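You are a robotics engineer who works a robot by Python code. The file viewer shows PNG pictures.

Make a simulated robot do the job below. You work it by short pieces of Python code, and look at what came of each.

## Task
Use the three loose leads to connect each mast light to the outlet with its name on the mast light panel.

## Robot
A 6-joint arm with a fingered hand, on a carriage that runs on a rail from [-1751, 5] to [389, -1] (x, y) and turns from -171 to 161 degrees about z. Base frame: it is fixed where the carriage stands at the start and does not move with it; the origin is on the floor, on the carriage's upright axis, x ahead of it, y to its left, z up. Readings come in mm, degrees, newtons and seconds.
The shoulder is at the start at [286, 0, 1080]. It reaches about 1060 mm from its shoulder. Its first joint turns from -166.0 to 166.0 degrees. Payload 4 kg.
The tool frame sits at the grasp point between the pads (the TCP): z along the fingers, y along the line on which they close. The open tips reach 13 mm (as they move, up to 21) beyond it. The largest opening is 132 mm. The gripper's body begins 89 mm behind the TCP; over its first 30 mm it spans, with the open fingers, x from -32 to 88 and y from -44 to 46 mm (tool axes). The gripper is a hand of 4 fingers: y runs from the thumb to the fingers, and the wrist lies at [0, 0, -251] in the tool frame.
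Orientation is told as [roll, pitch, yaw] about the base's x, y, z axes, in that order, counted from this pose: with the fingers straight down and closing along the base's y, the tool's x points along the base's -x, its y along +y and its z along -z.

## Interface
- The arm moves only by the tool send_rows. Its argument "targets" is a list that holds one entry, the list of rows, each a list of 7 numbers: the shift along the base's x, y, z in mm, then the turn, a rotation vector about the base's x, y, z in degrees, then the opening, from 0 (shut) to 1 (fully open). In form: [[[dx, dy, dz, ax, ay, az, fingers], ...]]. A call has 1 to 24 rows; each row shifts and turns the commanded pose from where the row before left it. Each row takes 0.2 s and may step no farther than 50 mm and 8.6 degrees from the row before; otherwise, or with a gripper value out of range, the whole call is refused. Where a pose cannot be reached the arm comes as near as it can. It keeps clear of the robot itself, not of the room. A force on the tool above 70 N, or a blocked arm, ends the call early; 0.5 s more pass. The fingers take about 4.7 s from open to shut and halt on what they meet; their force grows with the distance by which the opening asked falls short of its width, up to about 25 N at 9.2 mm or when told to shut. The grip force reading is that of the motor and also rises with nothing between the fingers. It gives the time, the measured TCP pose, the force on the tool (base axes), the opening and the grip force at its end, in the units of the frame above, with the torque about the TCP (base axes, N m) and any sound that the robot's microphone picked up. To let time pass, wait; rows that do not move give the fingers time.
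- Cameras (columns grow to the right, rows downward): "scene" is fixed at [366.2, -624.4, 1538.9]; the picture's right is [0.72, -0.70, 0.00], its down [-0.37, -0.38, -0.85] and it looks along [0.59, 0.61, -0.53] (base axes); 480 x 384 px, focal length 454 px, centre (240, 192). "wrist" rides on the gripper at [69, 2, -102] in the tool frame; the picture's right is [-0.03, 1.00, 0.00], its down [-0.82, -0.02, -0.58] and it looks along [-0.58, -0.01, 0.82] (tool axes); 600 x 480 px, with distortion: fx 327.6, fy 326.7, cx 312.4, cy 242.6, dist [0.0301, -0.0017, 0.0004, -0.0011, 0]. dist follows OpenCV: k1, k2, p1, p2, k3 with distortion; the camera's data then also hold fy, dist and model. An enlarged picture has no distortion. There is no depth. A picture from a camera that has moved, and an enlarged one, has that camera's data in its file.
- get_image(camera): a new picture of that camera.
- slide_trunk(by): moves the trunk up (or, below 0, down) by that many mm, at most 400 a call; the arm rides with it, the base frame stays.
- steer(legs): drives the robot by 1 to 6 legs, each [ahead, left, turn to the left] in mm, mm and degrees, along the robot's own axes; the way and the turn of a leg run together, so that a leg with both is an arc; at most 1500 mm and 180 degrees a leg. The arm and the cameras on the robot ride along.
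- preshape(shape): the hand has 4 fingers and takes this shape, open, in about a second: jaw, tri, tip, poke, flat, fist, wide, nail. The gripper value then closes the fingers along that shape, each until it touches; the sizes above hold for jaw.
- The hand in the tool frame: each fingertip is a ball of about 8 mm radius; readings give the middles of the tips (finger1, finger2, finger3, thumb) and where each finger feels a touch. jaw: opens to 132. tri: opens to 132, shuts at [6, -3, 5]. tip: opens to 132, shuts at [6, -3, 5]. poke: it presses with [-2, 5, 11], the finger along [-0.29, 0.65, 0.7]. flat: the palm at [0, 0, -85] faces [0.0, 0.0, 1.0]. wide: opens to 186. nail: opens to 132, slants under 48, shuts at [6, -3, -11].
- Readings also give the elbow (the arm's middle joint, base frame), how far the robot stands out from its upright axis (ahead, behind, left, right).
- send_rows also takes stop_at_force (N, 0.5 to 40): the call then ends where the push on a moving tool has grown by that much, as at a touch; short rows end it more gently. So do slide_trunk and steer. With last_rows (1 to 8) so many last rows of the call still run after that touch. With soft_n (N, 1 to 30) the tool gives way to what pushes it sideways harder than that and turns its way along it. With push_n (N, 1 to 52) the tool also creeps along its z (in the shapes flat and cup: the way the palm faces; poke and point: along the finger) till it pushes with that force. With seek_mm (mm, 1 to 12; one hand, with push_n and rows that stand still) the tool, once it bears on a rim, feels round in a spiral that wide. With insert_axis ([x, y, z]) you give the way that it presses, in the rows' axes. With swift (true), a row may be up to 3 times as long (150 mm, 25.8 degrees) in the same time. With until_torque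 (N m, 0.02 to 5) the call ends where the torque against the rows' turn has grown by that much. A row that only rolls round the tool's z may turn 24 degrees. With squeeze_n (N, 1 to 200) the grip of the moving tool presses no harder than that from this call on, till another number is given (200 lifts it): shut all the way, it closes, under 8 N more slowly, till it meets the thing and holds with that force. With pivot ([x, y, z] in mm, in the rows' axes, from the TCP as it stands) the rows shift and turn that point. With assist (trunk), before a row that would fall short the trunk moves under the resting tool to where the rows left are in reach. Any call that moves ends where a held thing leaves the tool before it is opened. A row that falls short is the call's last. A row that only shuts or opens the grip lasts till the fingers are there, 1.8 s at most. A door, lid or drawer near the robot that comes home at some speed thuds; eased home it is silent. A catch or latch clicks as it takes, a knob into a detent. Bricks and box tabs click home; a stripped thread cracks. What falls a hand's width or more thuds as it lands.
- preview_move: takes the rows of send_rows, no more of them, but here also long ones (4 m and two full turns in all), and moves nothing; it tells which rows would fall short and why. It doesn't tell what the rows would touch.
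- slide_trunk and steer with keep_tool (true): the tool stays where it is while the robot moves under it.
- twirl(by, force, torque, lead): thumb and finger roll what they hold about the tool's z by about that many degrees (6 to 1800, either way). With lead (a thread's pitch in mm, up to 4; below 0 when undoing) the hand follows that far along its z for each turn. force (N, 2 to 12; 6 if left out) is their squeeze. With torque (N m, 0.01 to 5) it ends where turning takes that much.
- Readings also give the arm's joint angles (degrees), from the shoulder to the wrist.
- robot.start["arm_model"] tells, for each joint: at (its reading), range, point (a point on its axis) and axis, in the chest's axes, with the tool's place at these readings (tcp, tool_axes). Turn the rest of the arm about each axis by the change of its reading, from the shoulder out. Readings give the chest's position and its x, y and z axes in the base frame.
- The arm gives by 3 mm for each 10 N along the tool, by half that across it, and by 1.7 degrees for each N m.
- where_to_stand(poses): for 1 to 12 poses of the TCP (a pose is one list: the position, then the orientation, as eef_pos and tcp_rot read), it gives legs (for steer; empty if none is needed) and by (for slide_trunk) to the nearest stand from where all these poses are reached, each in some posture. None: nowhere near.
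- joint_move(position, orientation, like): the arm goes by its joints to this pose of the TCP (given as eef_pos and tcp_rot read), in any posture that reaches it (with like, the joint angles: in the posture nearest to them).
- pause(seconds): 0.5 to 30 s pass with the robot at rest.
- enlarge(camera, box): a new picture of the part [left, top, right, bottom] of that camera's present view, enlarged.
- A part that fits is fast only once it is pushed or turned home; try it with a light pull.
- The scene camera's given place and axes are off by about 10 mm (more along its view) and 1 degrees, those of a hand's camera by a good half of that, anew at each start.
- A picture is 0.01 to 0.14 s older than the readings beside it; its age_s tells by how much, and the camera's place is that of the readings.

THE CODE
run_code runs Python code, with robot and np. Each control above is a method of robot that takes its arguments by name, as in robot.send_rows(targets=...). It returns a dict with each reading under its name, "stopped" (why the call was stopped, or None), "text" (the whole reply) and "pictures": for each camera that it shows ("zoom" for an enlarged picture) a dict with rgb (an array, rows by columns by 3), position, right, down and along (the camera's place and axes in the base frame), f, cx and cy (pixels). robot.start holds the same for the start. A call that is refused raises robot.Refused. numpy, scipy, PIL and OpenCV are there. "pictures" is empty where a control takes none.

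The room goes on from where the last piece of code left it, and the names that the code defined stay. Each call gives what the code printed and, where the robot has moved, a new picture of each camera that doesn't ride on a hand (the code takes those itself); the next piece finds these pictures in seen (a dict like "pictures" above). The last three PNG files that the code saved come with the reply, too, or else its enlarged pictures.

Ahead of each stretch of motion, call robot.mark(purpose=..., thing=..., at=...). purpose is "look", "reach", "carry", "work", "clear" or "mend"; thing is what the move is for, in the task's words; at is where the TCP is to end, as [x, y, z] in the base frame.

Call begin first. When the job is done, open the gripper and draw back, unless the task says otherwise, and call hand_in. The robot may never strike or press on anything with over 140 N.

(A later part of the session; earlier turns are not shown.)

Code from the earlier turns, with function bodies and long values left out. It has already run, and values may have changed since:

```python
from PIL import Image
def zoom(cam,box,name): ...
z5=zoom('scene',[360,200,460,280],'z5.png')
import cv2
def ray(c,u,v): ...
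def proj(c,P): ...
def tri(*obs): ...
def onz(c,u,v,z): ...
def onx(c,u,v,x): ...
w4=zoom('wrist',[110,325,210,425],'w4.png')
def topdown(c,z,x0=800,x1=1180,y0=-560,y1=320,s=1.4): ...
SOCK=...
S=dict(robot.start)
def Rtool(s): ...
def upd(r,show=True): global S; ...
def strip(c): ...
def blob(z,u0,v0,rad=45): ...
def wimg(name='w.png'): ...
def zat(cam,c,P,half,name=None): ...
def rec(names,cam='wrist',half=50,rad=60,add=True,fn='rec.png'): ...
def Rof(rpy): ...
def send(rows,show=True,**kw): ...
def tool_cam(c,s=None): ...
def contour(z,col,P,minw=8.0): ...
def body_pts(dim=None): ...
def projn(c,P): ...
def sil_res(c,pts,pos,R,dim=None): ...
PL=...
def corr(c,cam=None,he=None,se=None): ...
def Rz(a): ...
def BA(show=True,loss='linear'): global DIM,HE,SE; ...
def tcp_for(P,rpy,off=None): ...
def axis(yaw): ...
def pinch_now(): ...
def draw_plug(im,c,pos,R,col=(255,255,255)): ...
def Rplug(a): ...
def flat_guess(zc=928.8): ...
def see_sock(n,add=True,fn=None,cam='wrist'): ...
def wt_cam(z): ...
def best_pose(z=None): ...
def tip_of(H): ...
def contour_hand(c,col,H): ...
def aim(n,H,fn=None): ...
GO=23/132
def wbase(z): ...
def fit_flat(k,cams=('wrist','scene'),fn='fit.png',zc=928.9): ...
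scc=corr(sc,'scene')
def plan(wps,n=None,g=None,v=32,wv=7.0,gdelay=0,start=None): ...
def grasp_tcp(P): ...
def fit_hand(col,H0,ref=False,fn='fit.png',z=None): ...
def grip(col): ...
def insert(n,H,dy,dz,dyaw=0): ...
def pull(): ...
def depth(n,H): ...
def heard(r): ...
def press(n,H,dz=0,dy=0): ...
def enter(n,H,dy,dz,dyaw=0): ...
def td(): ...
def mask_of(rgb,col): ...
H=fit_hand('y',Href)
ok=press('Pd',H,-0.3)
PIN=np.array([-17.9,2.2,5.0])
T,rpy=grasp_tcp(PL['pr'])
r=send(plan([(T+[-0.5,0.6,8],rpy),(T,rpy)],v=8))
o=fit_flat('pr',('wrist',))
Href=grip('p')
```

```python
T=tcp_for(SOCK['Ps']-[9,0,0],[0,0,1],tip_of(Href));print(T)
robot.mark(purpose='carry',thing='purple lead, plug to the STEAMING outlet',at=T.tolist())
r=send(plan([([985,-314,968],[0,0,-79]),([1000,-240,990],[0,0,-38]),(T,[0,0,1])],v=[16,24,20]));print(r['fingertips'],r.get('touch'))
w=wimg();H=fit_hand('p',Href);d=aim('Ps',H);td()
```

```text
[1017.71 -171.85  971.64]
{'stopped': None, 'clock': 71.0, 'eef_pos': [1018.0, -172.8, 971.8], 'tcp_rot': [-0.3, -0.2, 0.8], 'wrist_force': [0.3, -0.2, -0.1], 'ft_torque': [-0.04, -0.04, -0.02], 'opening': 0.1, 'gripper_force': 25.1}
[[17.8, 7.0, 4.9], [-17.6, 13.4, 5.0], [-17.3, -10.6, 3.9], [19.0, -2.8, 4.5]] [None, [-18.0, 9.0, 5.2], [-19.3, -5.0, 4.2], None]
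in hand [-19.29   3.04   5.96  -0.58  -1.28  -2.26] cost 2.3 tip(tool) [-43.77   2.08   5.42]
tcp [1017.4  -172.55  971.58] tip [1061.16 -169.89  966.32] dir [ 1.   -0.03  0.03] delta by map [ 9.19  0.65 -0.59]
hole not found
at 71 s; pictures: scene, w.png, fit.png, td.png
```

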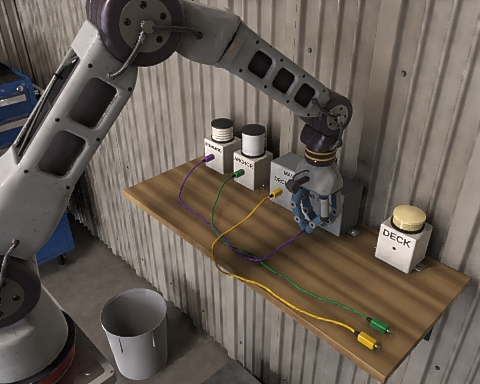

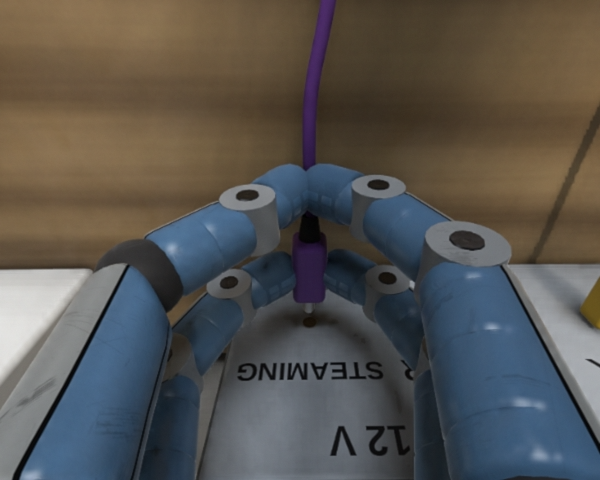

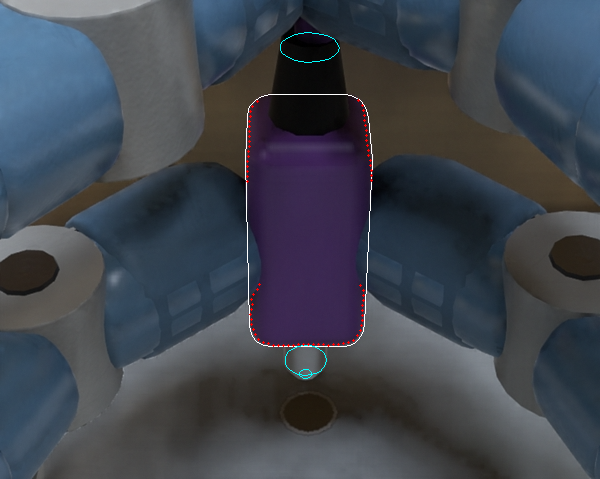

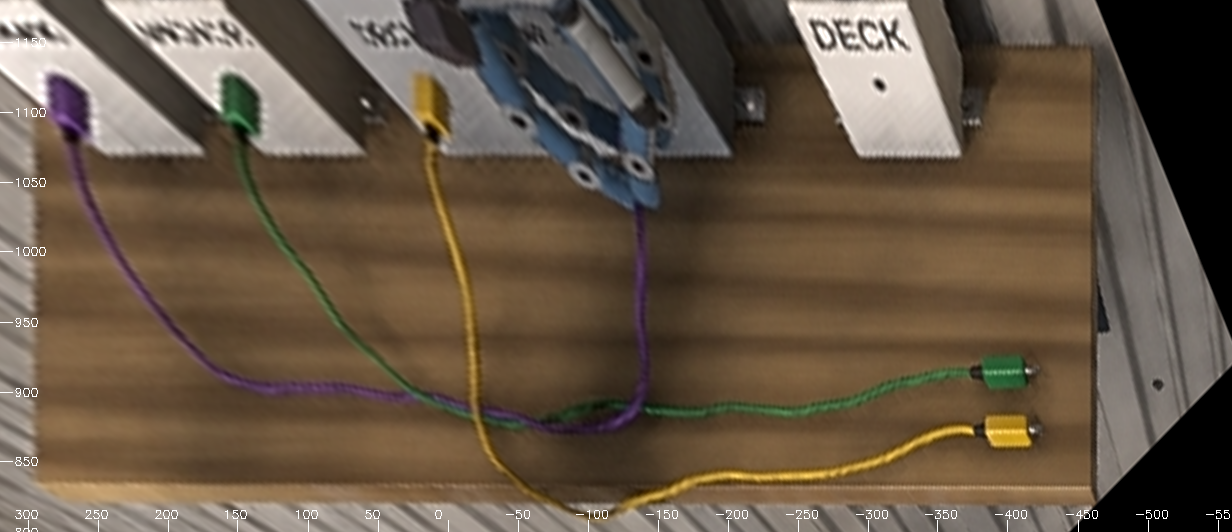

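```python
def aim_px(n,H,u,v):
    t,R=best_pose();Pt=R.T@(SOCK[n]-t);c=wt_cam(robot.enlarge(camera='wrist',box=[222,205,392,341])['pictures']['zoom'])
    o,d=ray(c,u+.5,v+.5);Q=t+R@(o+d*((Pt-o)@d));dl=Q-(t+R@tip_of(H));print('delta by ray',dl);return dl
dl=aim_px('Ps',H,308.5,411.5)
def enter(n,H,dy,dz,dyaw=0):
    gap=-depth(n,H);dy=dy-np.radians(dyaw)*44.4
    rows=[[(gap-2)/2,dy/2,dz/2,0,0,dyaw/2,0]]*2+[[1.9,0,0,0,0,0,0]]*3
    r=send(rows,stop_at_force=6);dep=depth(n,H);print('depth',dep,heard(r))
    return (dep>1.2 and np.linalg.norm(r['wrist_force'])<4 and not r['stopped']) or dep>3
def pull():
    t0=best_pose()[0];back=(-S['wrist_force'][0]+4.5)*0.42
    r=send([[-back*k,0,-0.8*k,0,0,0,0] for k in(.36,.34,.18,.12,0,0)]);print('pull',r.get('mean force'),'moved',best_pose()[0]-t0,heard(r))
assert abs(dl[1])<2 and abs(dl[2])<2
robot.mark(purpose='work',thing='purple lead, plug into the STEAMING outlet',at=[1037,-172.5,971])
ok=enter('Ps',H,0.7*dl[1]+0.3*d[1],(dl[2]+d[2])/2,0.8)
z=zoom('wrist',[222,205,392,341],'z.png')
if ok: ok=press('Ps',H)
if ok: pull()
H2=fit_hand('p',Href);td()
```

```text
delta by ray [ 8.91  0.32 -0.9 ]
{'stopped': None, 'clock': 72.5, 'eef_pos': [1029.9, -172.9, 970.7], 'tcp_rot': [-0.3, -0.1, 1.8], 'wrist_force': [-3.4, 0.1, 0.2], 'ft_torque': [-0.01, 0.03, 0.0], 'opening': 0.1, 'gripper_force': 25.7}
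depth 2.6583779846004747 []
{'stopped': None, 'clock': 74.6, 'eef_pos': [1037.6, -173.2, 970.9], 'tcp_rot': [-0.2, 0.2, 1.8], 'wrist_force': [-16.3, -2.0, 1.6], 'ft_torque': [0.01, 0.1, 0.08], 'opening': 0.1, 'gripper_force': 24.8}
depth 10.686122406449794 ['heard: snap']
{'stopped': None, 'clock': 75.9, 'eef_pos': [1035.7, -173.6, 969.8], 'tcp_rot': [-0.3, -0.4, 1.8], 'wrist_force': [4.3, 0.5, 1.4], 'ft_torque': [-0.01, 0.0, 0.01], 'opening': 0.1, 'gripper_force': 24.7}
pull [3.46, -0.8, 1.03] moved [-1.41 -0.01 -0.5 ] []
in hand [-19.36   3.14   5.88  -0.28  -3.66  -2.28] cost 3.7 tip(tool) [-43.79   2.16   4.31]
at 76 s; pictures: scene, z.png, fit.png, td.png
```

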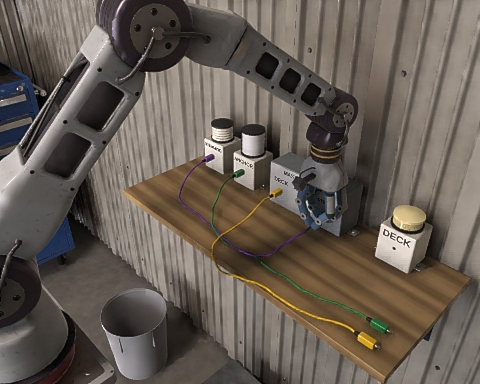

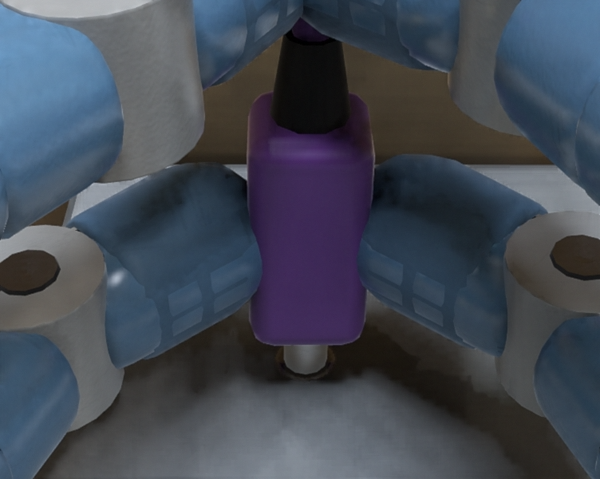

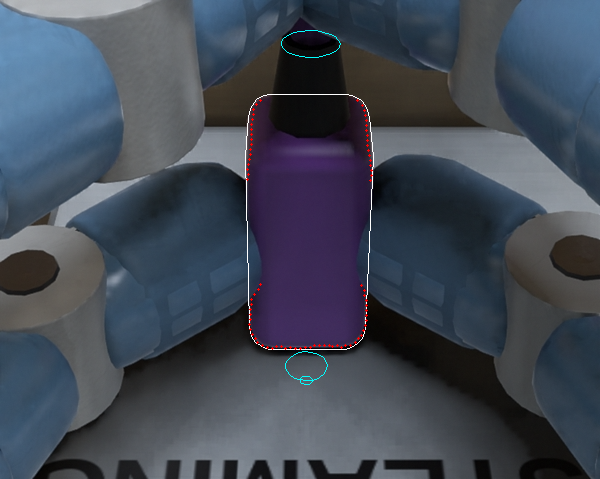

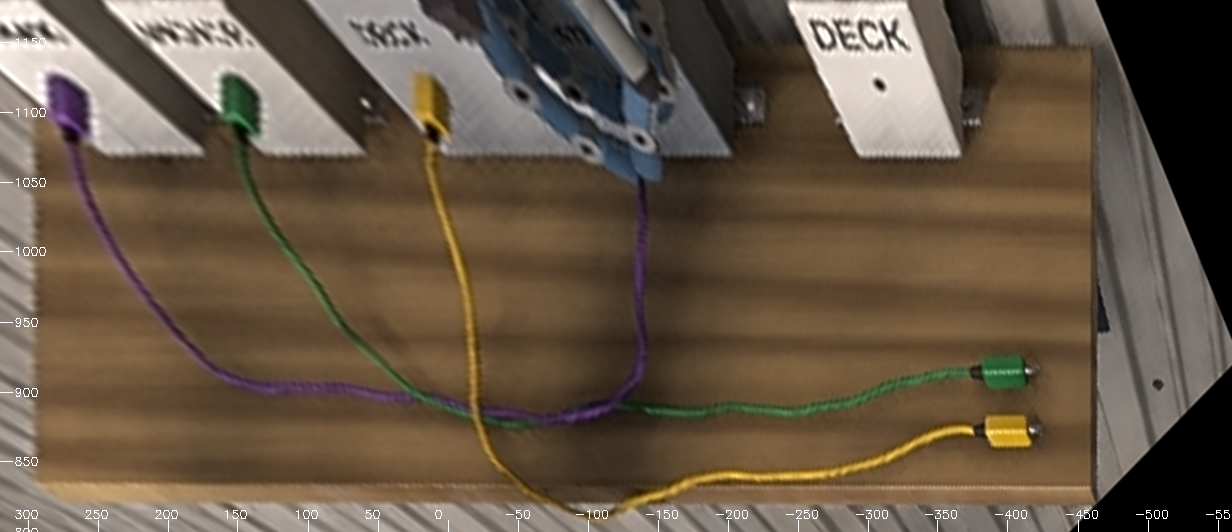

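```python
robot.mark(purpose='clear',thing='purple lead, plug in the STEAMING outlet',at=[1028,-174,1002])
r=send([[0,0,0,0,0,0,22/132]])
PL['yr']=fit_flat('yr',('scene',),fn=None)[0]+[1.2,-2,0,0]
T,rpy=grasp_tcp(PL['yr']);print(T)
robot.mark(purpose='reach',thing='yellow lead, free plug',at=T.tolist())
r=send(plan([([1028,-174,1002],[0,0,0]),([950,-270,1008],[0,0,-43]),(T+[7,10,50],[0,0,rpy[2]+3]),(T+[0,0,18],rpy)],v=[16,32,32,16]))
w=wimg();o=fit_flat('yr',('wrist',));print(best_pose()[0],r['joint angles'])
```

```text
{'stopped': None, 'clock': 77.2, 'eef_pos': [1033.9, -173.0, 970.4], 'tcp_rot': [-0.2, -0.3, 1.7], 'wrist_force': [-0.2, -0.1, 0.1], 'ft_torque': [0.01, 0.0, 0.0], 'opening': 22.0, 'gripper_force': 0.0}
yr scene flat fit [ 868.73 -403.    928.9   -88.83] cost 0.6
[ 867.34 -385.84  935.6 ]
{'stopped': None, 'clock': 81.3, 'eef_pos': [869.8, -385.2, 952.5], 'tcp_rot': [0.1, 0.4, -88.3], 'wrist_force': [-0.2, 0.1, -0.5], 'ft_torque': [-0.02, 0.0, 0.01], 'opening': 22.0, 'gripper_force': 0.0}
yr wrist flat fit [ 870.66 -404.47  928.9   -89.19] cost 1.7
[ 868.63 -384.31  952.46] [43.1, 31.5, 0.0, 99.4, 0.6, 49.2, -45.2]
at 81 s; pictures: scene, w.png, fit.png
```

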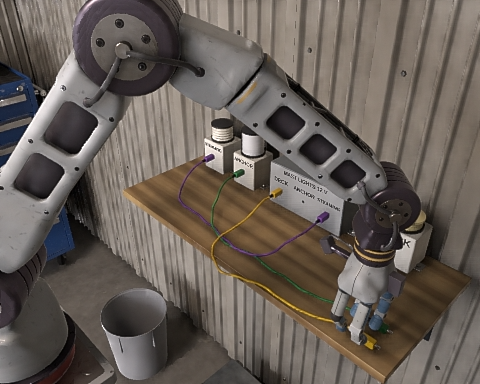

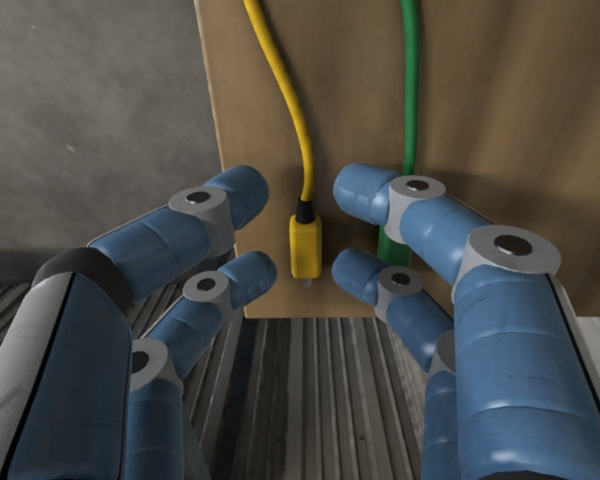

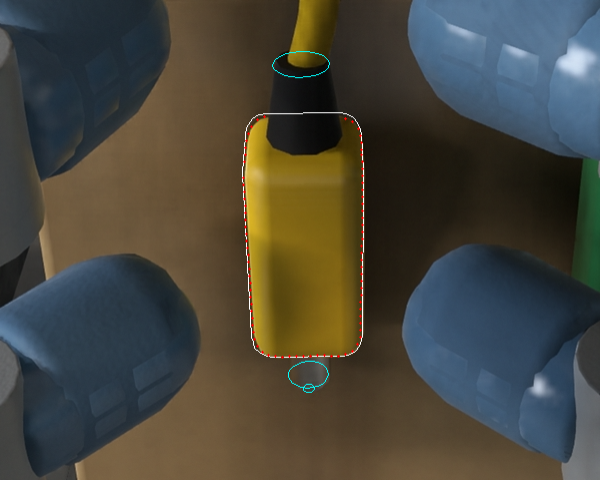

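```python
PL['yr']=o[0];T,rpy=grasp_tcp(PL['yr']);T[2]=935.5
r=send(plan([(T,rpy)],v=8));print(best_pose()[0],T,r.get('touch'))
assert r['wrist_force'][2]<5 and abs(best_pose()[0][2]-935.3)<1.6
Href=grip('y')
T=tcp_for(SOCK['Ld']-[9,0,0],[0,0,0],tip_of(Href));print(T)
rows=plan([([872,-382,978],[0,0,-83]),([935,-358,1002],[0,0,-42]),(T,[0,0,0])],v=[18,24,20])
print(robot.preview_move(targets=[rows])['text'])
robot.mark(purpose='carry',thing='yellow lead, plug to the DECK light',at=T.tolist())
r=send(rows);print(r['fingertips'],r.get('touch'))
w=wimg();H=fit_hand('y',Href);d=aim('Ld',H);td()
```

```text
{'stopped': None, 'clock': 82.5, 'eef_pos': [868.2, -386.4, 935.5], 'tcp_rot': [0.2, -0.3, -89.3], 'wrist_force': [-0.1, -0.5, -0.2], 'ft_torque': [-0.01, -0.01, -0.01], 'opening': 22.0, 'gripper_force': 0.0}
[ 867.94 -385.25  935.65] [ 868.19 -385.31  935.5 ] None
{'stopped': None, 'clock': 83.8, 'eef_pos': [868.4, -385.8, 936.4], 'tcp_rot': [0.2, -0.3, -89.3], 'wrist_force': [1.1, 0.1, 1.6], 'ft_torque': [0.01, -0.03, -0.01], 'opening': 0.3, 'gripper_force': 9.2}
[[18.4, 10.7, 6.8], [-17.5, 13.5, 4.9], [-18.7, -15.0, 5.2], [19.1, -4.8, 6.9]] [[19.8, 8.6, 15.7], [-17.1, 6.7, 5.1], None, [18.4, -7.7, 16.0]]
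in hand [-21.     0.91   7.87   0.72   0.3   -0.51] cost 4.0 tip(tool) [-45.5    0.69   8.  ]
[1015.66 -331.59  973.71]
every row is in reach
fingertips at the last pose, as now bent (base frame): [[998.0, -323.0, 966.0], [1034.0, -319.0, 968.0], [1034.0, -348.0, 968.0], [997.0, -338.0, 966.0]]
{'stopped': None, 'clock': 87.7, 'eef_pos': [1016.4, -333.6, 972.1], 'tcp_rot': [-0.1, 0.2, 0.0], 'wrist_force': [0.8, 0.4, -0.3], 'ft_torque': [0.01, -0.03, 0.0], 'opening': 0.3, 'gripper_force': 24.3}
[[18.2, 8.4, 6.3], [-17.8, 12.1, 4.3], [-17.6, -10.9, 4.3], [19.3, -0.4, 5.4]] [None, [-18.2, 7.2, 4.3], [-17.9, -7.1, 4.3], None]
in hand [-21.47   1.23   7.42   0.61  -7.57  -1.19] cost 6.0 tip(tool) [-45.76   0.73   4.19]
tcp [1015.7  -333.57  972.45] tip [1061.44 -332.83  968.13] dir [ 0.99 -0.02  0.13] delta by map [ 8.71  1.93 -2.42]
hole nearest on ray [1069.96 -331.84  965.52] delta [ 8.52  0.99 -2.61] hole size [5.  6.7]
at 89 s; pictures: scene, w.png, fit.png, td.png
```

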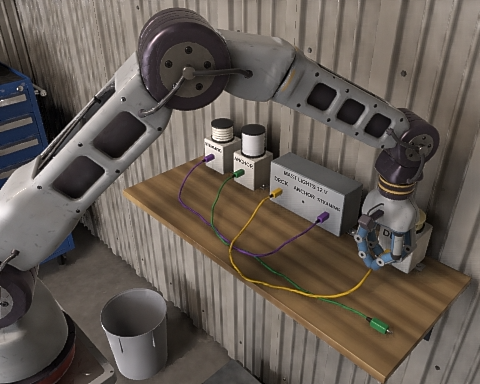

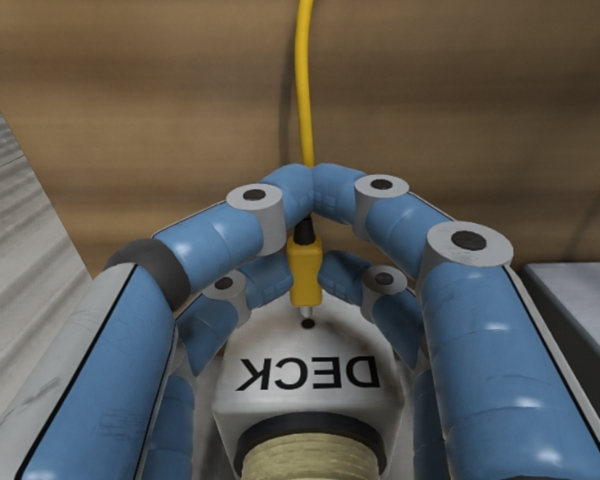

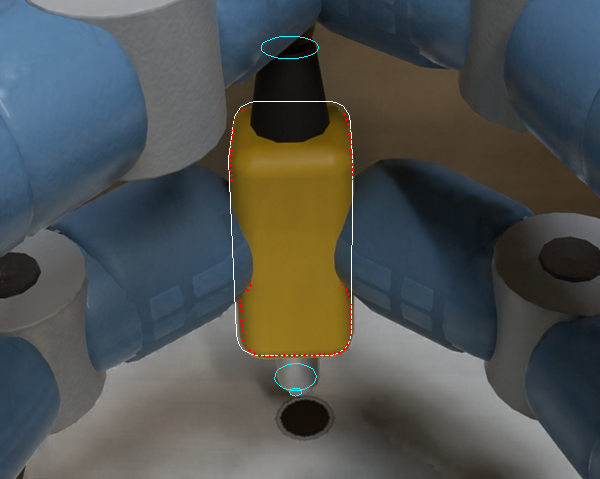

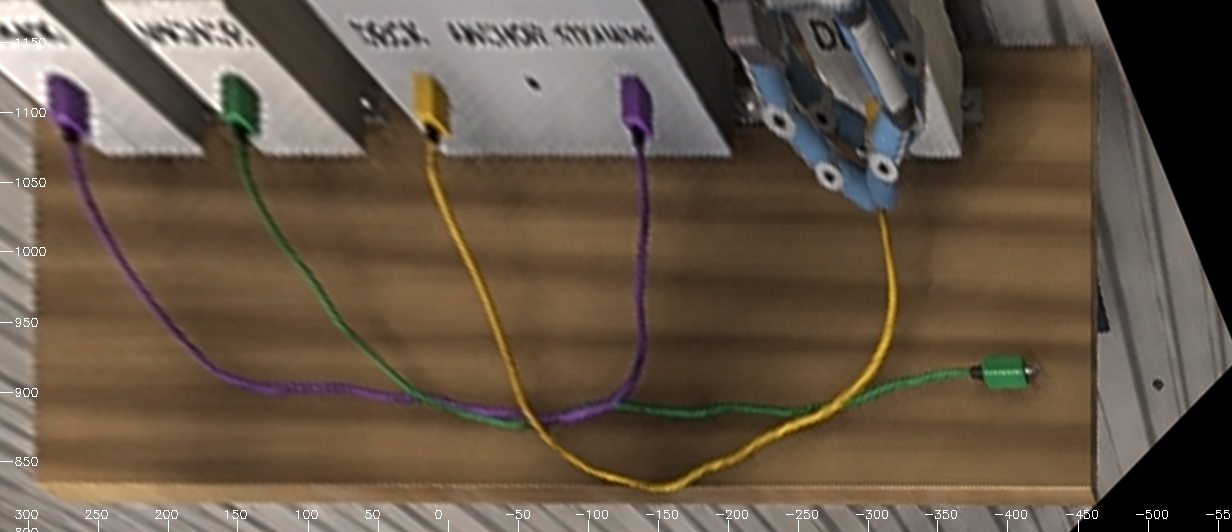

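```python
t,R=best_pose()
z2=zat('scene',scc,t+R@H[:3],32);c2=corr(z2);im=c2['rgb'].copy();draw_plug(im,c2,t+R@H[:3],R@Rplug(H[3:]))
Image.fromarray(cv2.resize(np.hstack([c2['rgb'],im]),None,fx=1.6,fy=1.6,interpolation=cv2.INTER_CUBIC)).save('s.png')
za=zoom('wrist',[265,268,349,335],'za.png');zb=zoom('wrist',[265,205,349,272],'zb.png')
ims=[]
for zz in(za,zb):
    im=np.clip((zz['rgb']/255.)**0.6*255,0,255).astype('u1');im2=im.copy();draw_plug(im2,wt_cam(zz),H[:3],Rplug(H[3:]));ims.append(np.hstack([im,im2]))
Image.fromarray(ims[0]).save('za.png');Image.fromarray(ims[1]).save('zb.png')
```

```text
at 92 s; pictures: s.png, za.png, zb.png
```

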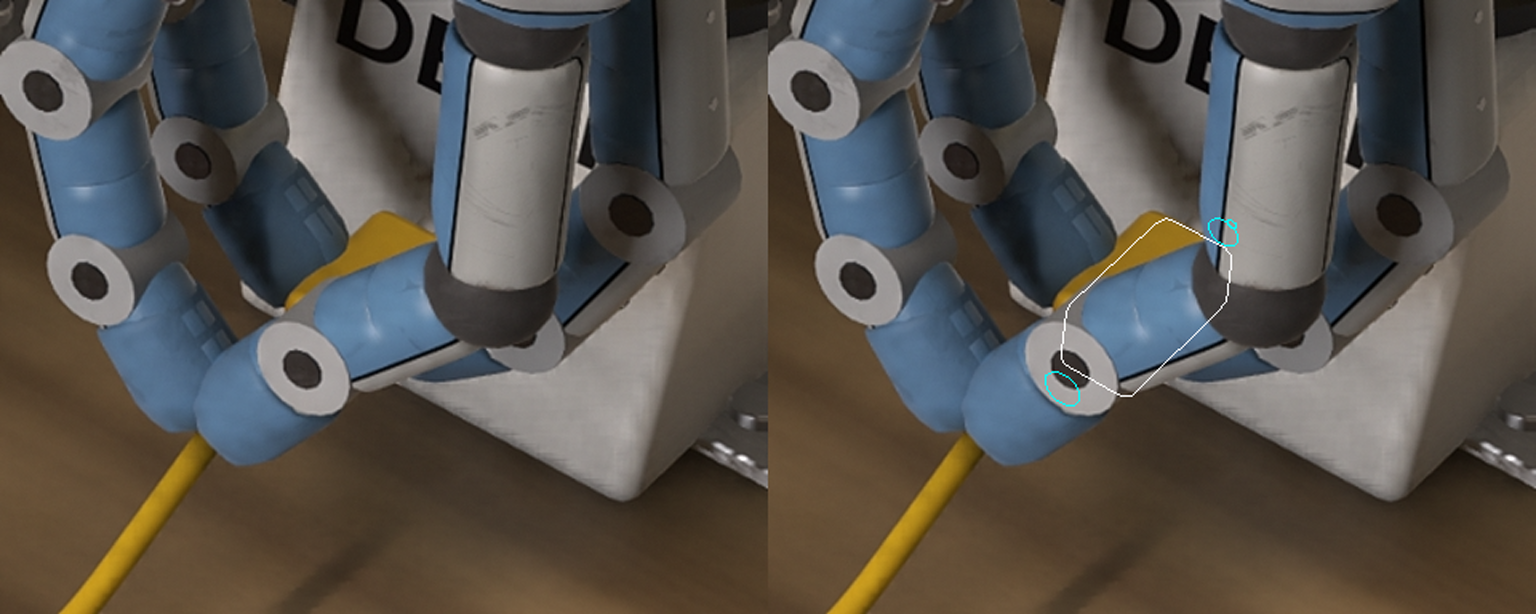

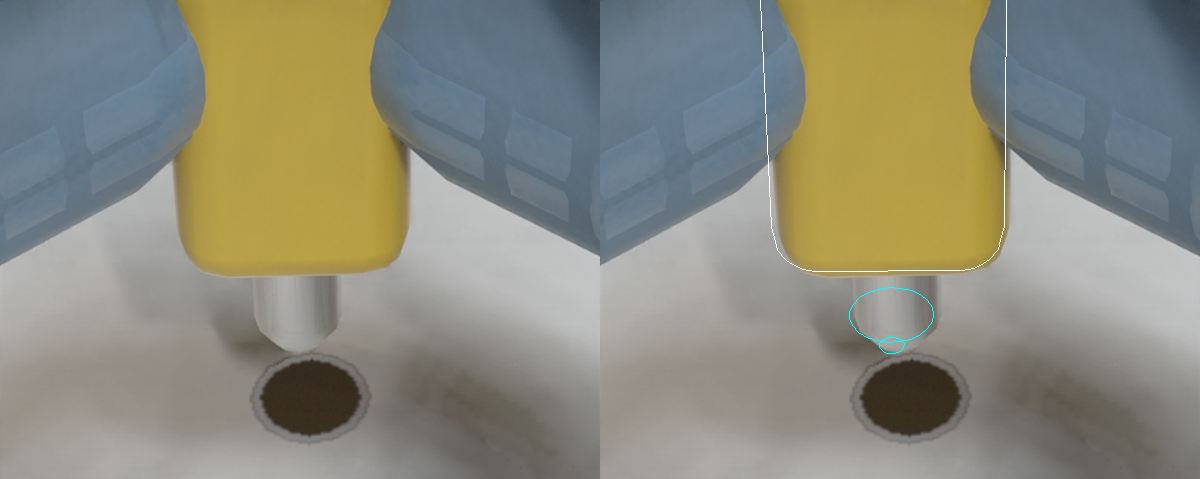

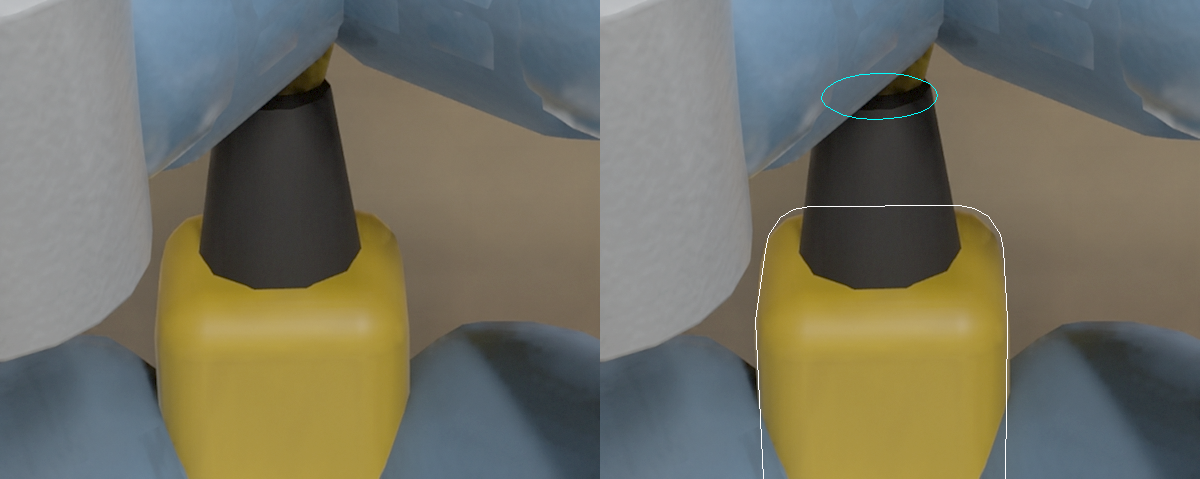

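```python
za2=zoom('wrist',[265,268,349,335],'za.png')
print(np.abs(cv2.GaussianBlur(za2['rgb'],(0,0),2).astype(int)-cv2.GaussianBlur(za['rgb'],(0,0),2)).max())
t,R=best_pose();c=wt_cam(za2)
for zt in(4.2,5.3,6.3):
    tp=onz(c,298.5,336,zt);tb=t+R@tp;Pt=R.T@(SOCK['Ld']-t);o_,d_=ray(c,311.5,398);Q=t+R@(o_+d_*((Pt-o_)@d_));print(tp,Q-tb,SOCK['Ld']-tb)
print('deck lamp top',tri((corr(z5,'scene'),238,63),(corr(w4,'wrist'),212,416)))
```

```text
15
[-45.47   1.16   4.2 ] [ 8.82  0.58 -2.57] [ 8.99  1.5  -2.41]
[-46.67   1.12   5.3 ] [ 7.63  0.62 -1.47] [ 7.8   1.54 -1.3 ]
[-47.76   1.08   6.3 ] [ 6.54  0.66 -0.47] [ 6.72  1.58 -0.3 ]
deck lamp top (array([1109.04, -327.6 , 1030.08]), [0.3, 0.3])
at 95 s; pictures: za.png
```

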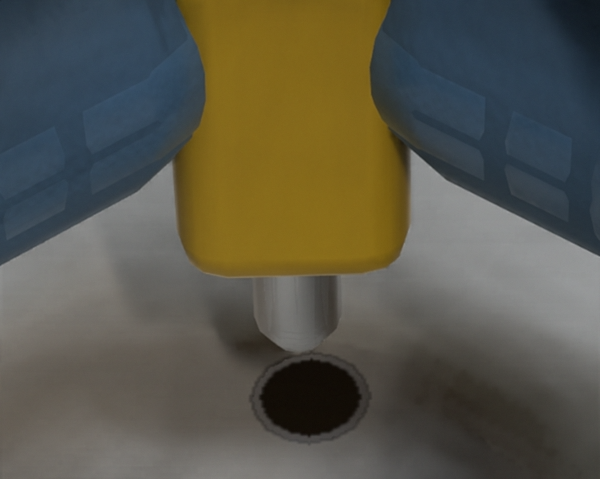

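```python
H=np.array([-21.4,1.4,6.6,0,-4.5,-0.6]);gap=-depth('Ld',H);print(gap)
robot.mark(purpose='work',thing='yellow lead, plug into the DECK light',at=[1035,-332.8,972])
r=send([[(gap-2)/2,0.4,-0.15,0,1.0,0,0]]*2+[[1.9,0,0,0,0,0,0]]*3,stop_at_force=6);print(depth('Ld',H))
za2=zoom('wrist',[265,268,349,335],'za.png')
```

```text
8.89640808980339
{'stopped': None, 'clock': 98.6, 'eef_pos': [1028.6, -332.2, 972.5], 'tcp_rot': [-0.1, 2.1, -0.2], 'wrist_force': [-2.3, -0.6, -0.4], 'ft_torque': [0.03, 0.07, -0.04], 'opening': 0.3, 'gripper_force': 25.5}
3.026533034584827
at 99 s; pictures: scene, za.png
```

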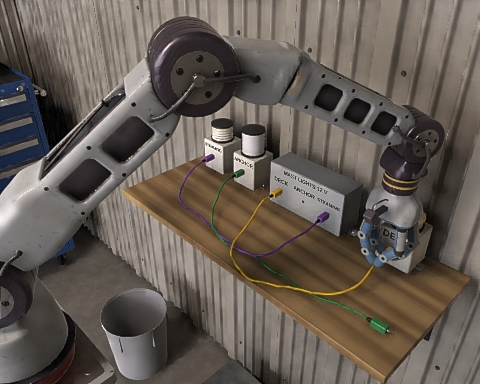

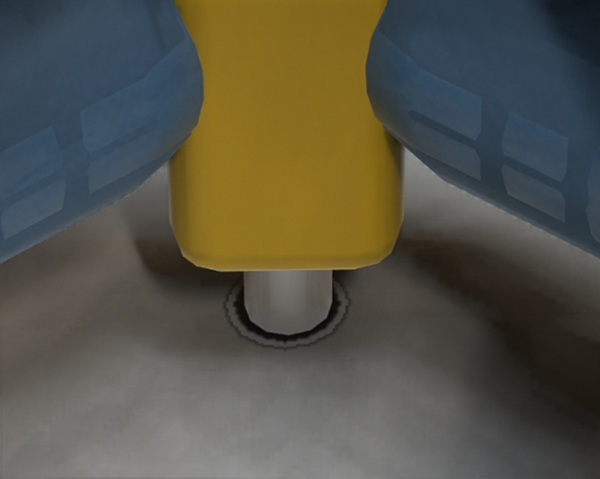

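```python
ok=press('Ld',H,0,-0.4)
if ok: pull()
z=zoom('wrist',[222,205,392,341],'z.png');td()
PL['gr']=fit_flat('gr',('scene',),fn=None)[0]
z=zoom('scene',[200,200,400,360],'s.png')
```

```text
{'stopped': None, 'clock': 103.4, 'eef_pos': [1036.4, -333.6, 973.4], 'tcp_rot': [0.0, 2.6, 0.1], 'wrist_force': [-12.9, 1.5, -0.2], 'ft_torque': [-0.01, 0.1, 0.04], 'opening': 0.3, 'gripper_force': 24.9}
depth 11.343520155196256 ['heard: snap']
{'stopped': None, 'clock': 104.7, 'eef_pos': [1034.7, -333.3, 971.0], 'tcp_rot': [-0.1, 2.1, -0.1], 'wrist_force': [3.5, -0.5, 0.4], 'ft_torque': [0.0, 0.02, 0.01], 'opening': 0.3, 'gripper_force': 25.3}
pull [2.45, -0.45, 0.25] moved [-2.06  0.79 -1.84] []
gr scene flat fit [ 910.68 -400.35  928.9   -87.91] cost 0.6
at 105 s; pictures: scene, z.png, td.png, s.png
```

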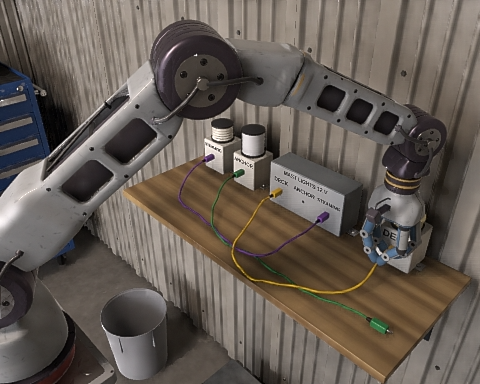

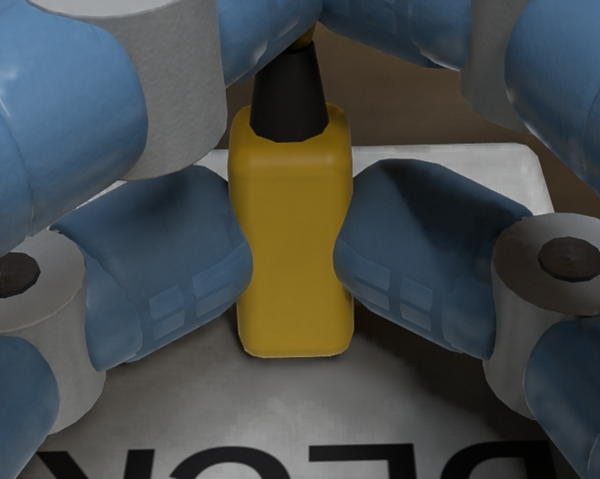

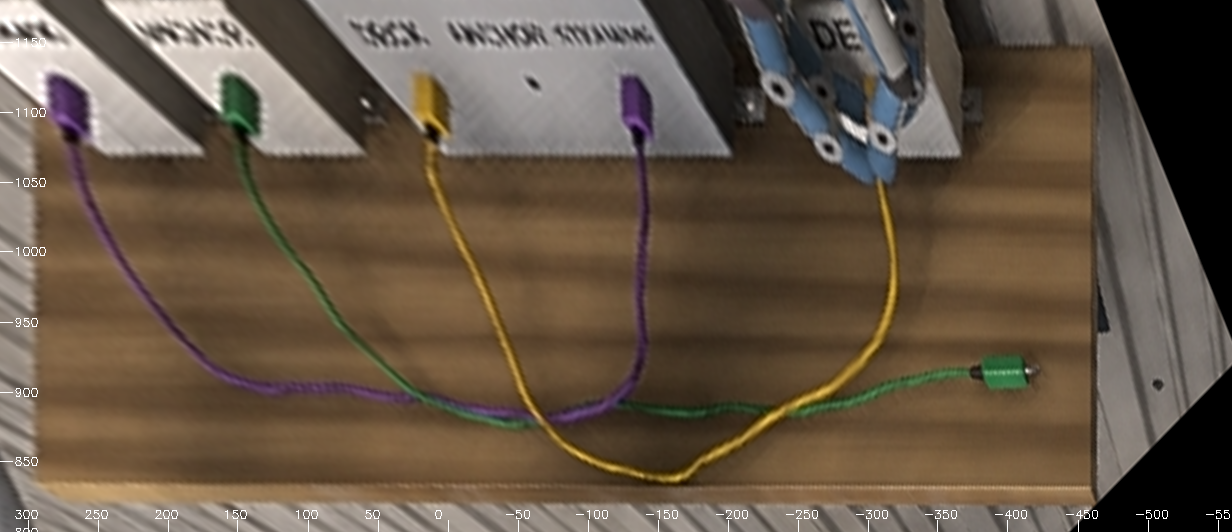

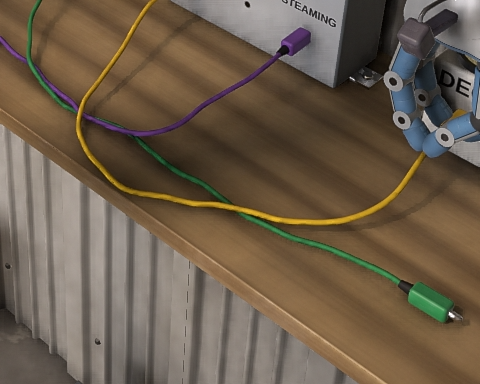

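```python
robot.mark(purpose='clear',thing='yellow lead, plug in the DECK light',at=[1027,-334,1002])
r=send([[0,0,0,0,0,0,GO]])
T,rpy=grasp_tcp(PL['gr']+[1.6,-1.8,0,0]);print(T)
robot.mark(purpose='reach',thing='green lead, free plug',at=T.tolist())
r=send(plan([([1027,-334,1001],[0,1,-1]),([970,-360,1006],[0,0,-43]),(T+[6,2,48],[0,0,rpy[2]+4]),(T+[0,0,16],rpy)],v=[16,32,32,16]))
w=wimg();o=fit_flat('gr',('wrist',));print(best_pose()[0],r['joint angles'])
```

```text
{'stopped': None, 'clock': 105.8, 'eef_pos': [1033.9, -333.6, 972.0], 'tcp_rot': [0.0, 2.1, -0.1], 'wrist_force': [-0.2, 0.1, 0.2], 'ft_torque': [0.0, -0.02, -0.02], 'opening': 24.0, 'gripper_force': 0.1}
[ 909.39 -383.04  935.6 ]
{'stopped': None, 'clock': 110.0, 'eef_pos': [907.4, -381.3, 951.1], 'tcp_rot': [0.1, 0.1, -88.2], 'wrist_force': [-0.6, 0.2, -0.3], 'ft_torque': [0.0, 0.01, -0.01], 'opening': 24.4, 'gripper_force': 0.0}
gr wrist flat fit [ 911.56 -402.59  928.9   -88.09] cost 0.2
[ 907.31 -381.    951.85] [40.1, 34.6, 0.0, 93.9, 0.1, 51.5, -42.0]
at 110 s; pictures: scene, w.png, fit.png
```

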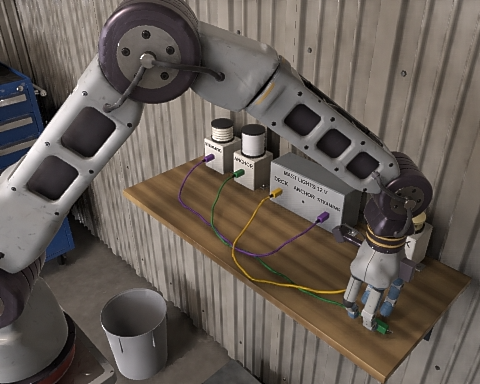

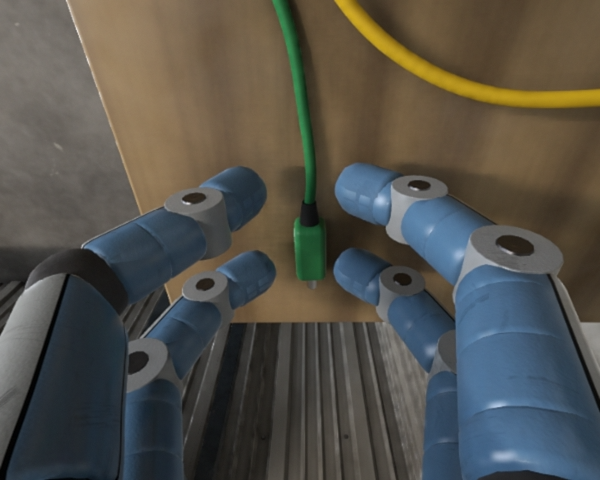

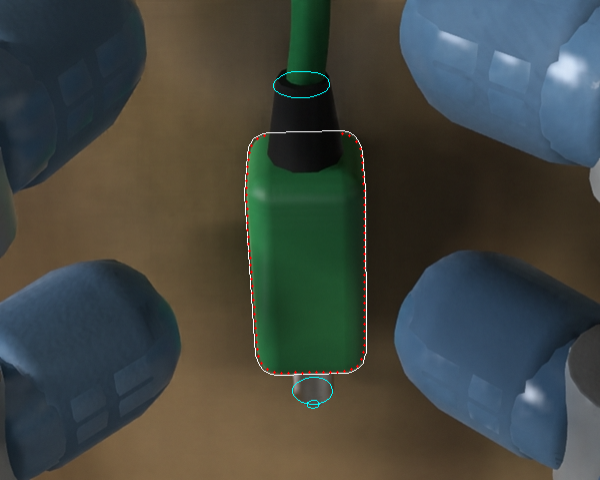

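```python
def grip(col):
    r=send([[0,0,0,0,0,0,0]]*4);print(r['fingertips'],r.get('touch'))
    t,R=best_pose();t[2]=(t[2]+zpre)/2;P=t+R@(PIN+[-1.3,0,0]);P[2]=928.9
    Hr=fit_hand(col,np.r_[R.T@(P-t),0,-S['tcp_rot'][1],0],ref=True,fn='ref.png')
    assert r['gripper_force']>15 and abs(Hr[0]+19.2)<3 and abs(Hr[5])<8
    return Hr
PL['gr']=o[0];T,rpy=grasp_tcp(PL['gr']);T[2]=935.5
r=send(plan([(T,rpy)],v=8));zpre=best_pose()[0][2];print(best_pose()[0],T,r.get('touch'))
assert r['wrist_force'][2]<5 and abs(zpre-935.3)<1.6
Href=grip('g')
T=tcp_for(SOCK['Pa']-[9,0,0],[0,0,0],tip_of(Href));print(T)
rows=plan([([898,-381,952],[0,0,-86]),([808,-350,962],[0,0,-62]),([825,-240,1002],[0,0,-30]),([935,-128,1008],[0,0,-6]),(T,[0,0,0])],v=[14,30,32,32,22])
print(len(rows),robot.preview_move(targets=[rows[:24]])['text'])
robot.mark(purpose='carry',thing='green lead, plug to the ANCHOR outlet',at=T.tolist())
r=send(rows);print(r['fingertips'],r.get('touch'))
w=wimg();H=fit_hand('g',Href);d=aim('Pa',H);td()
```

```text
{'stopped': None, 'clock': 111.1, 'eef_pos': [910.0, -383.6, 934.0], 'tcp_rot': [0.1, 0.1, -88.2], 'wrist_force': [0.0, -0.7, 0.3], 'ft_torque': [0.02, 0.01, -0.03], 'opening': 24.4, 'gripper_force': 0.1}
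[ 910.06 -383.2   934.8 ] [ 908.72 -383.47  935.5 ] None
{'stopped': None, 'clock': 113.5, 'eef_pos': [911.6, -384.4, 935.5], 'tcp_rot': [0.0, 0.0, -88.1], 'wrist_force': [-0.9, 0.9, 0.6], 'ft_torque': [0.03, 0.0, 0.03], 'opening': 0.0, 'gripper_force': 24.9}
[[17.3, 5.4, 6.9], [-17.7, 12.1, 4.3], [-17.4, -11.1, 4.2], [18.9, -3.9, 5.0]] [None, [-18.9, 7.3, 3.9], [-18.6, -6.9, 3.4], None]
in hand [-22.64   1.42   6.22  -0.68   0.     0.56] cost 8.8 tip(tool) [-47.14   1.66   6.22]
Traceback (most recent call last):
  File "code52", line 11, in <module>
    Href=grip('g')
  File "code52", line 6, in grip
    assert r['gripper_force']>15 and abs(Hr[0]+19.2)<3 and abs(Hr[5])<8
           ^^^^^^^^^^^^^^^^^^^^^^^^^^^^^^^^^^^^^^^^^^^^^^^^^^^^^^^^^^^^
AssertionError
at 114 s; pictures: scene, ref.png
```

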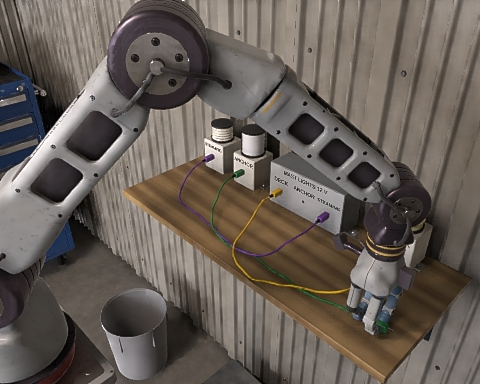

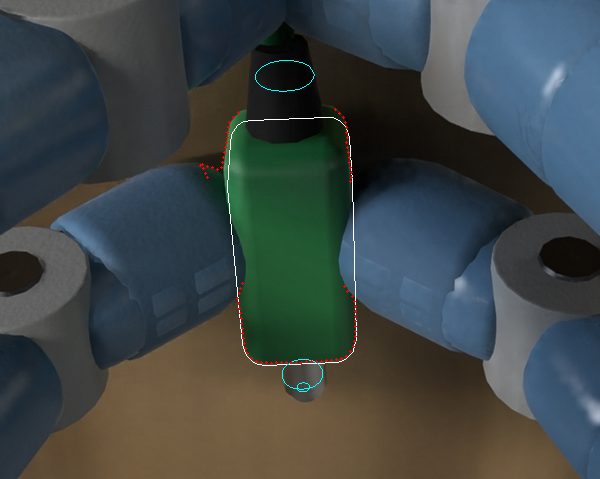

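```python
Href=np.array([-20.3,1.4,6.0,0,0,0.5]);H=fit_hand('g',Href,fn='ref.png')
T=tcp_for(SOCK['Pa']-[11,0,0],[0,2,0],tip_of(H));print(T)
rows=plan([([899,-381,952],[0,0,-86]),([808,-350,962],[0,0,-62]),([825,-240,1002],[0,0,-30]),([935,-128,1008],[0,1,-6]),(T,[0,2,0])],v=[14,30,32,32,22])
print(len(rows),robot.preview_move(targets=[rows[:24]])['text'])
robot.mark(purpose='carry',thing='green lead, plug to the ANCHOR outlet',at=T.tolist())
r=send(rows);print(r['fingertips'],r.get('touch'))
w=wimg();H=fit_hand('g',Href);d=aim('Pa',H);td()
```

```text
in hand [-20.51   1.38   5.42  -0.15 -11.25   1.71] cost 5.8 tip(tool) [-44.53   2.09   0.64]
[1015.05 -103.47  967.91]
21 every row is in reach
fingertips at the last pose, as now bent (base frame): [[997.0, -100.0, 962.0], [1033.0, -93.0, 963.0], [1033.0, -116.0, 963.0], [996.0, -109.0, 963.0]]
{'stopped': None, 'clock': 118.2, 'eef_pos': [1014.8, -104.4, 967.4], 'tcp_rot': [0.1, 1.6, 0.0], 'wrist_force': [-0.6, -0.4, -1.0], 'ft_torque': [-0.03, 0.01, -0.04], 'opening': 0.0, 'gripper_force': 24.6}
[[17.3, 5.4, 6.9], [-17.7, 12.1, 4.3], [-17.4, -11.1, 4.2], [18.9, -3.9, 5.0]] [None, [-19.4, 6.6, 3.9], [-18.0, -7.1, 4.2], None]
in hand [-20.69   1.47   5.45  -0.32 -10.1    1.97] cost 4.8 tip(tool) [-44.79   2.3    1.15]
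tcp [1014.21 -103.88  967.86] tip [1058.94 -101.6   965.32] dir [0.99 0.03 0.14] delta by map [11.6   0.22  0.4 ]
hole nearest on ray [1071.14 -101.06  966.42] delta [12.2   0.54  1.1 ] hole size [4.97 6.36]
at 120 s; pictures: scene, w.png, fit.png, td.png
```

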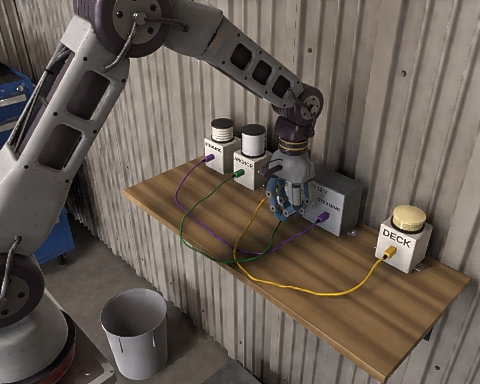

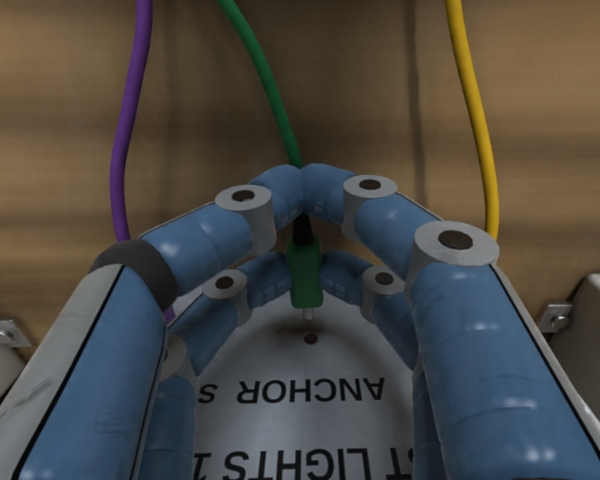

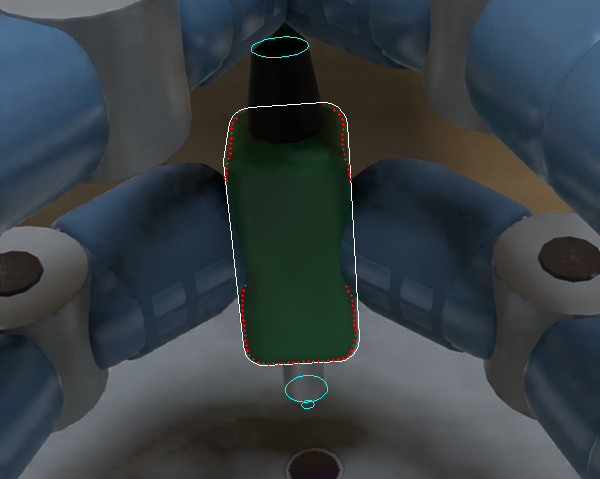

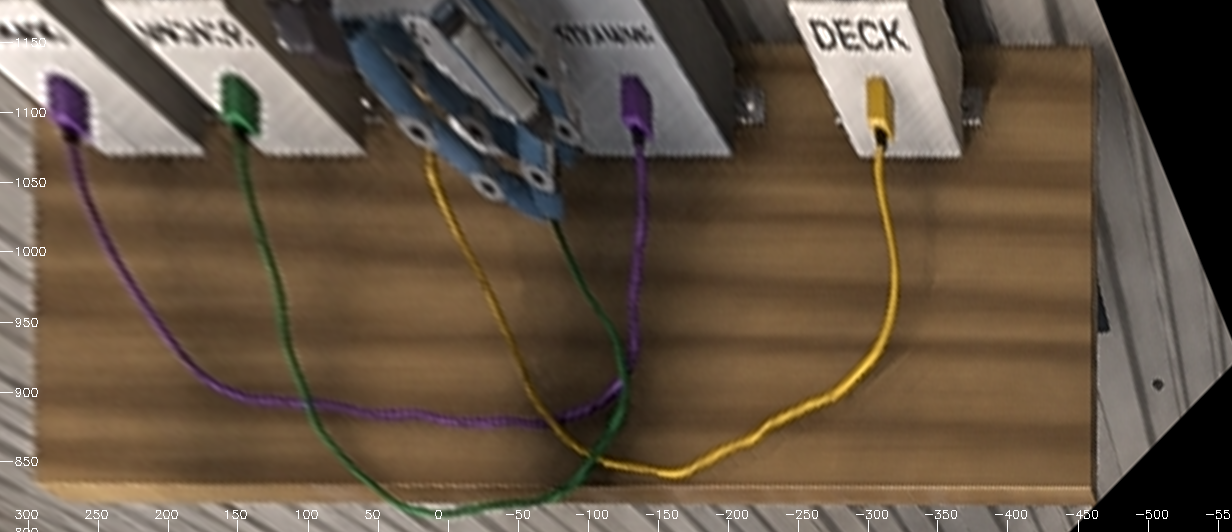

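```python
za=zoom('wrist',[265,283,349,350],'za.png');zb=zoom('wrist',[265,205,349,272],'zb.png')
ims=[]
for zz in(za,zb):
    im=np.clip((zz['rgb']/170.)**0.6*255,0,255).astype('u1');im2=im.copy();draw_plug(im2,wt_cam(zz),H[:3],Rplug(H[3:]));ims.append(np.hstack([im,im2]))
Image.fromarray(ims[0]).save('za.png');Image.fromarray(ims[1]).save('zb.png')
t,R=best_pose()
z2_=zat('scene',scc,t+R@H[:3],32);c2=corr(z2_);im=c2['rgb'].copy();draw_plug(im,c2,t+R@H[:3],R@Rplug(H[3:]))
Image.fromarray(cv2.resize(np.hstack([c2['rgb'],im]),None,fx=1.4,fy=1.4,interpolation=cv2.INTER_CUBIC)).save('s.png')
```

```text
at 123 s; pictures: za.png, zb.png, s.png
```

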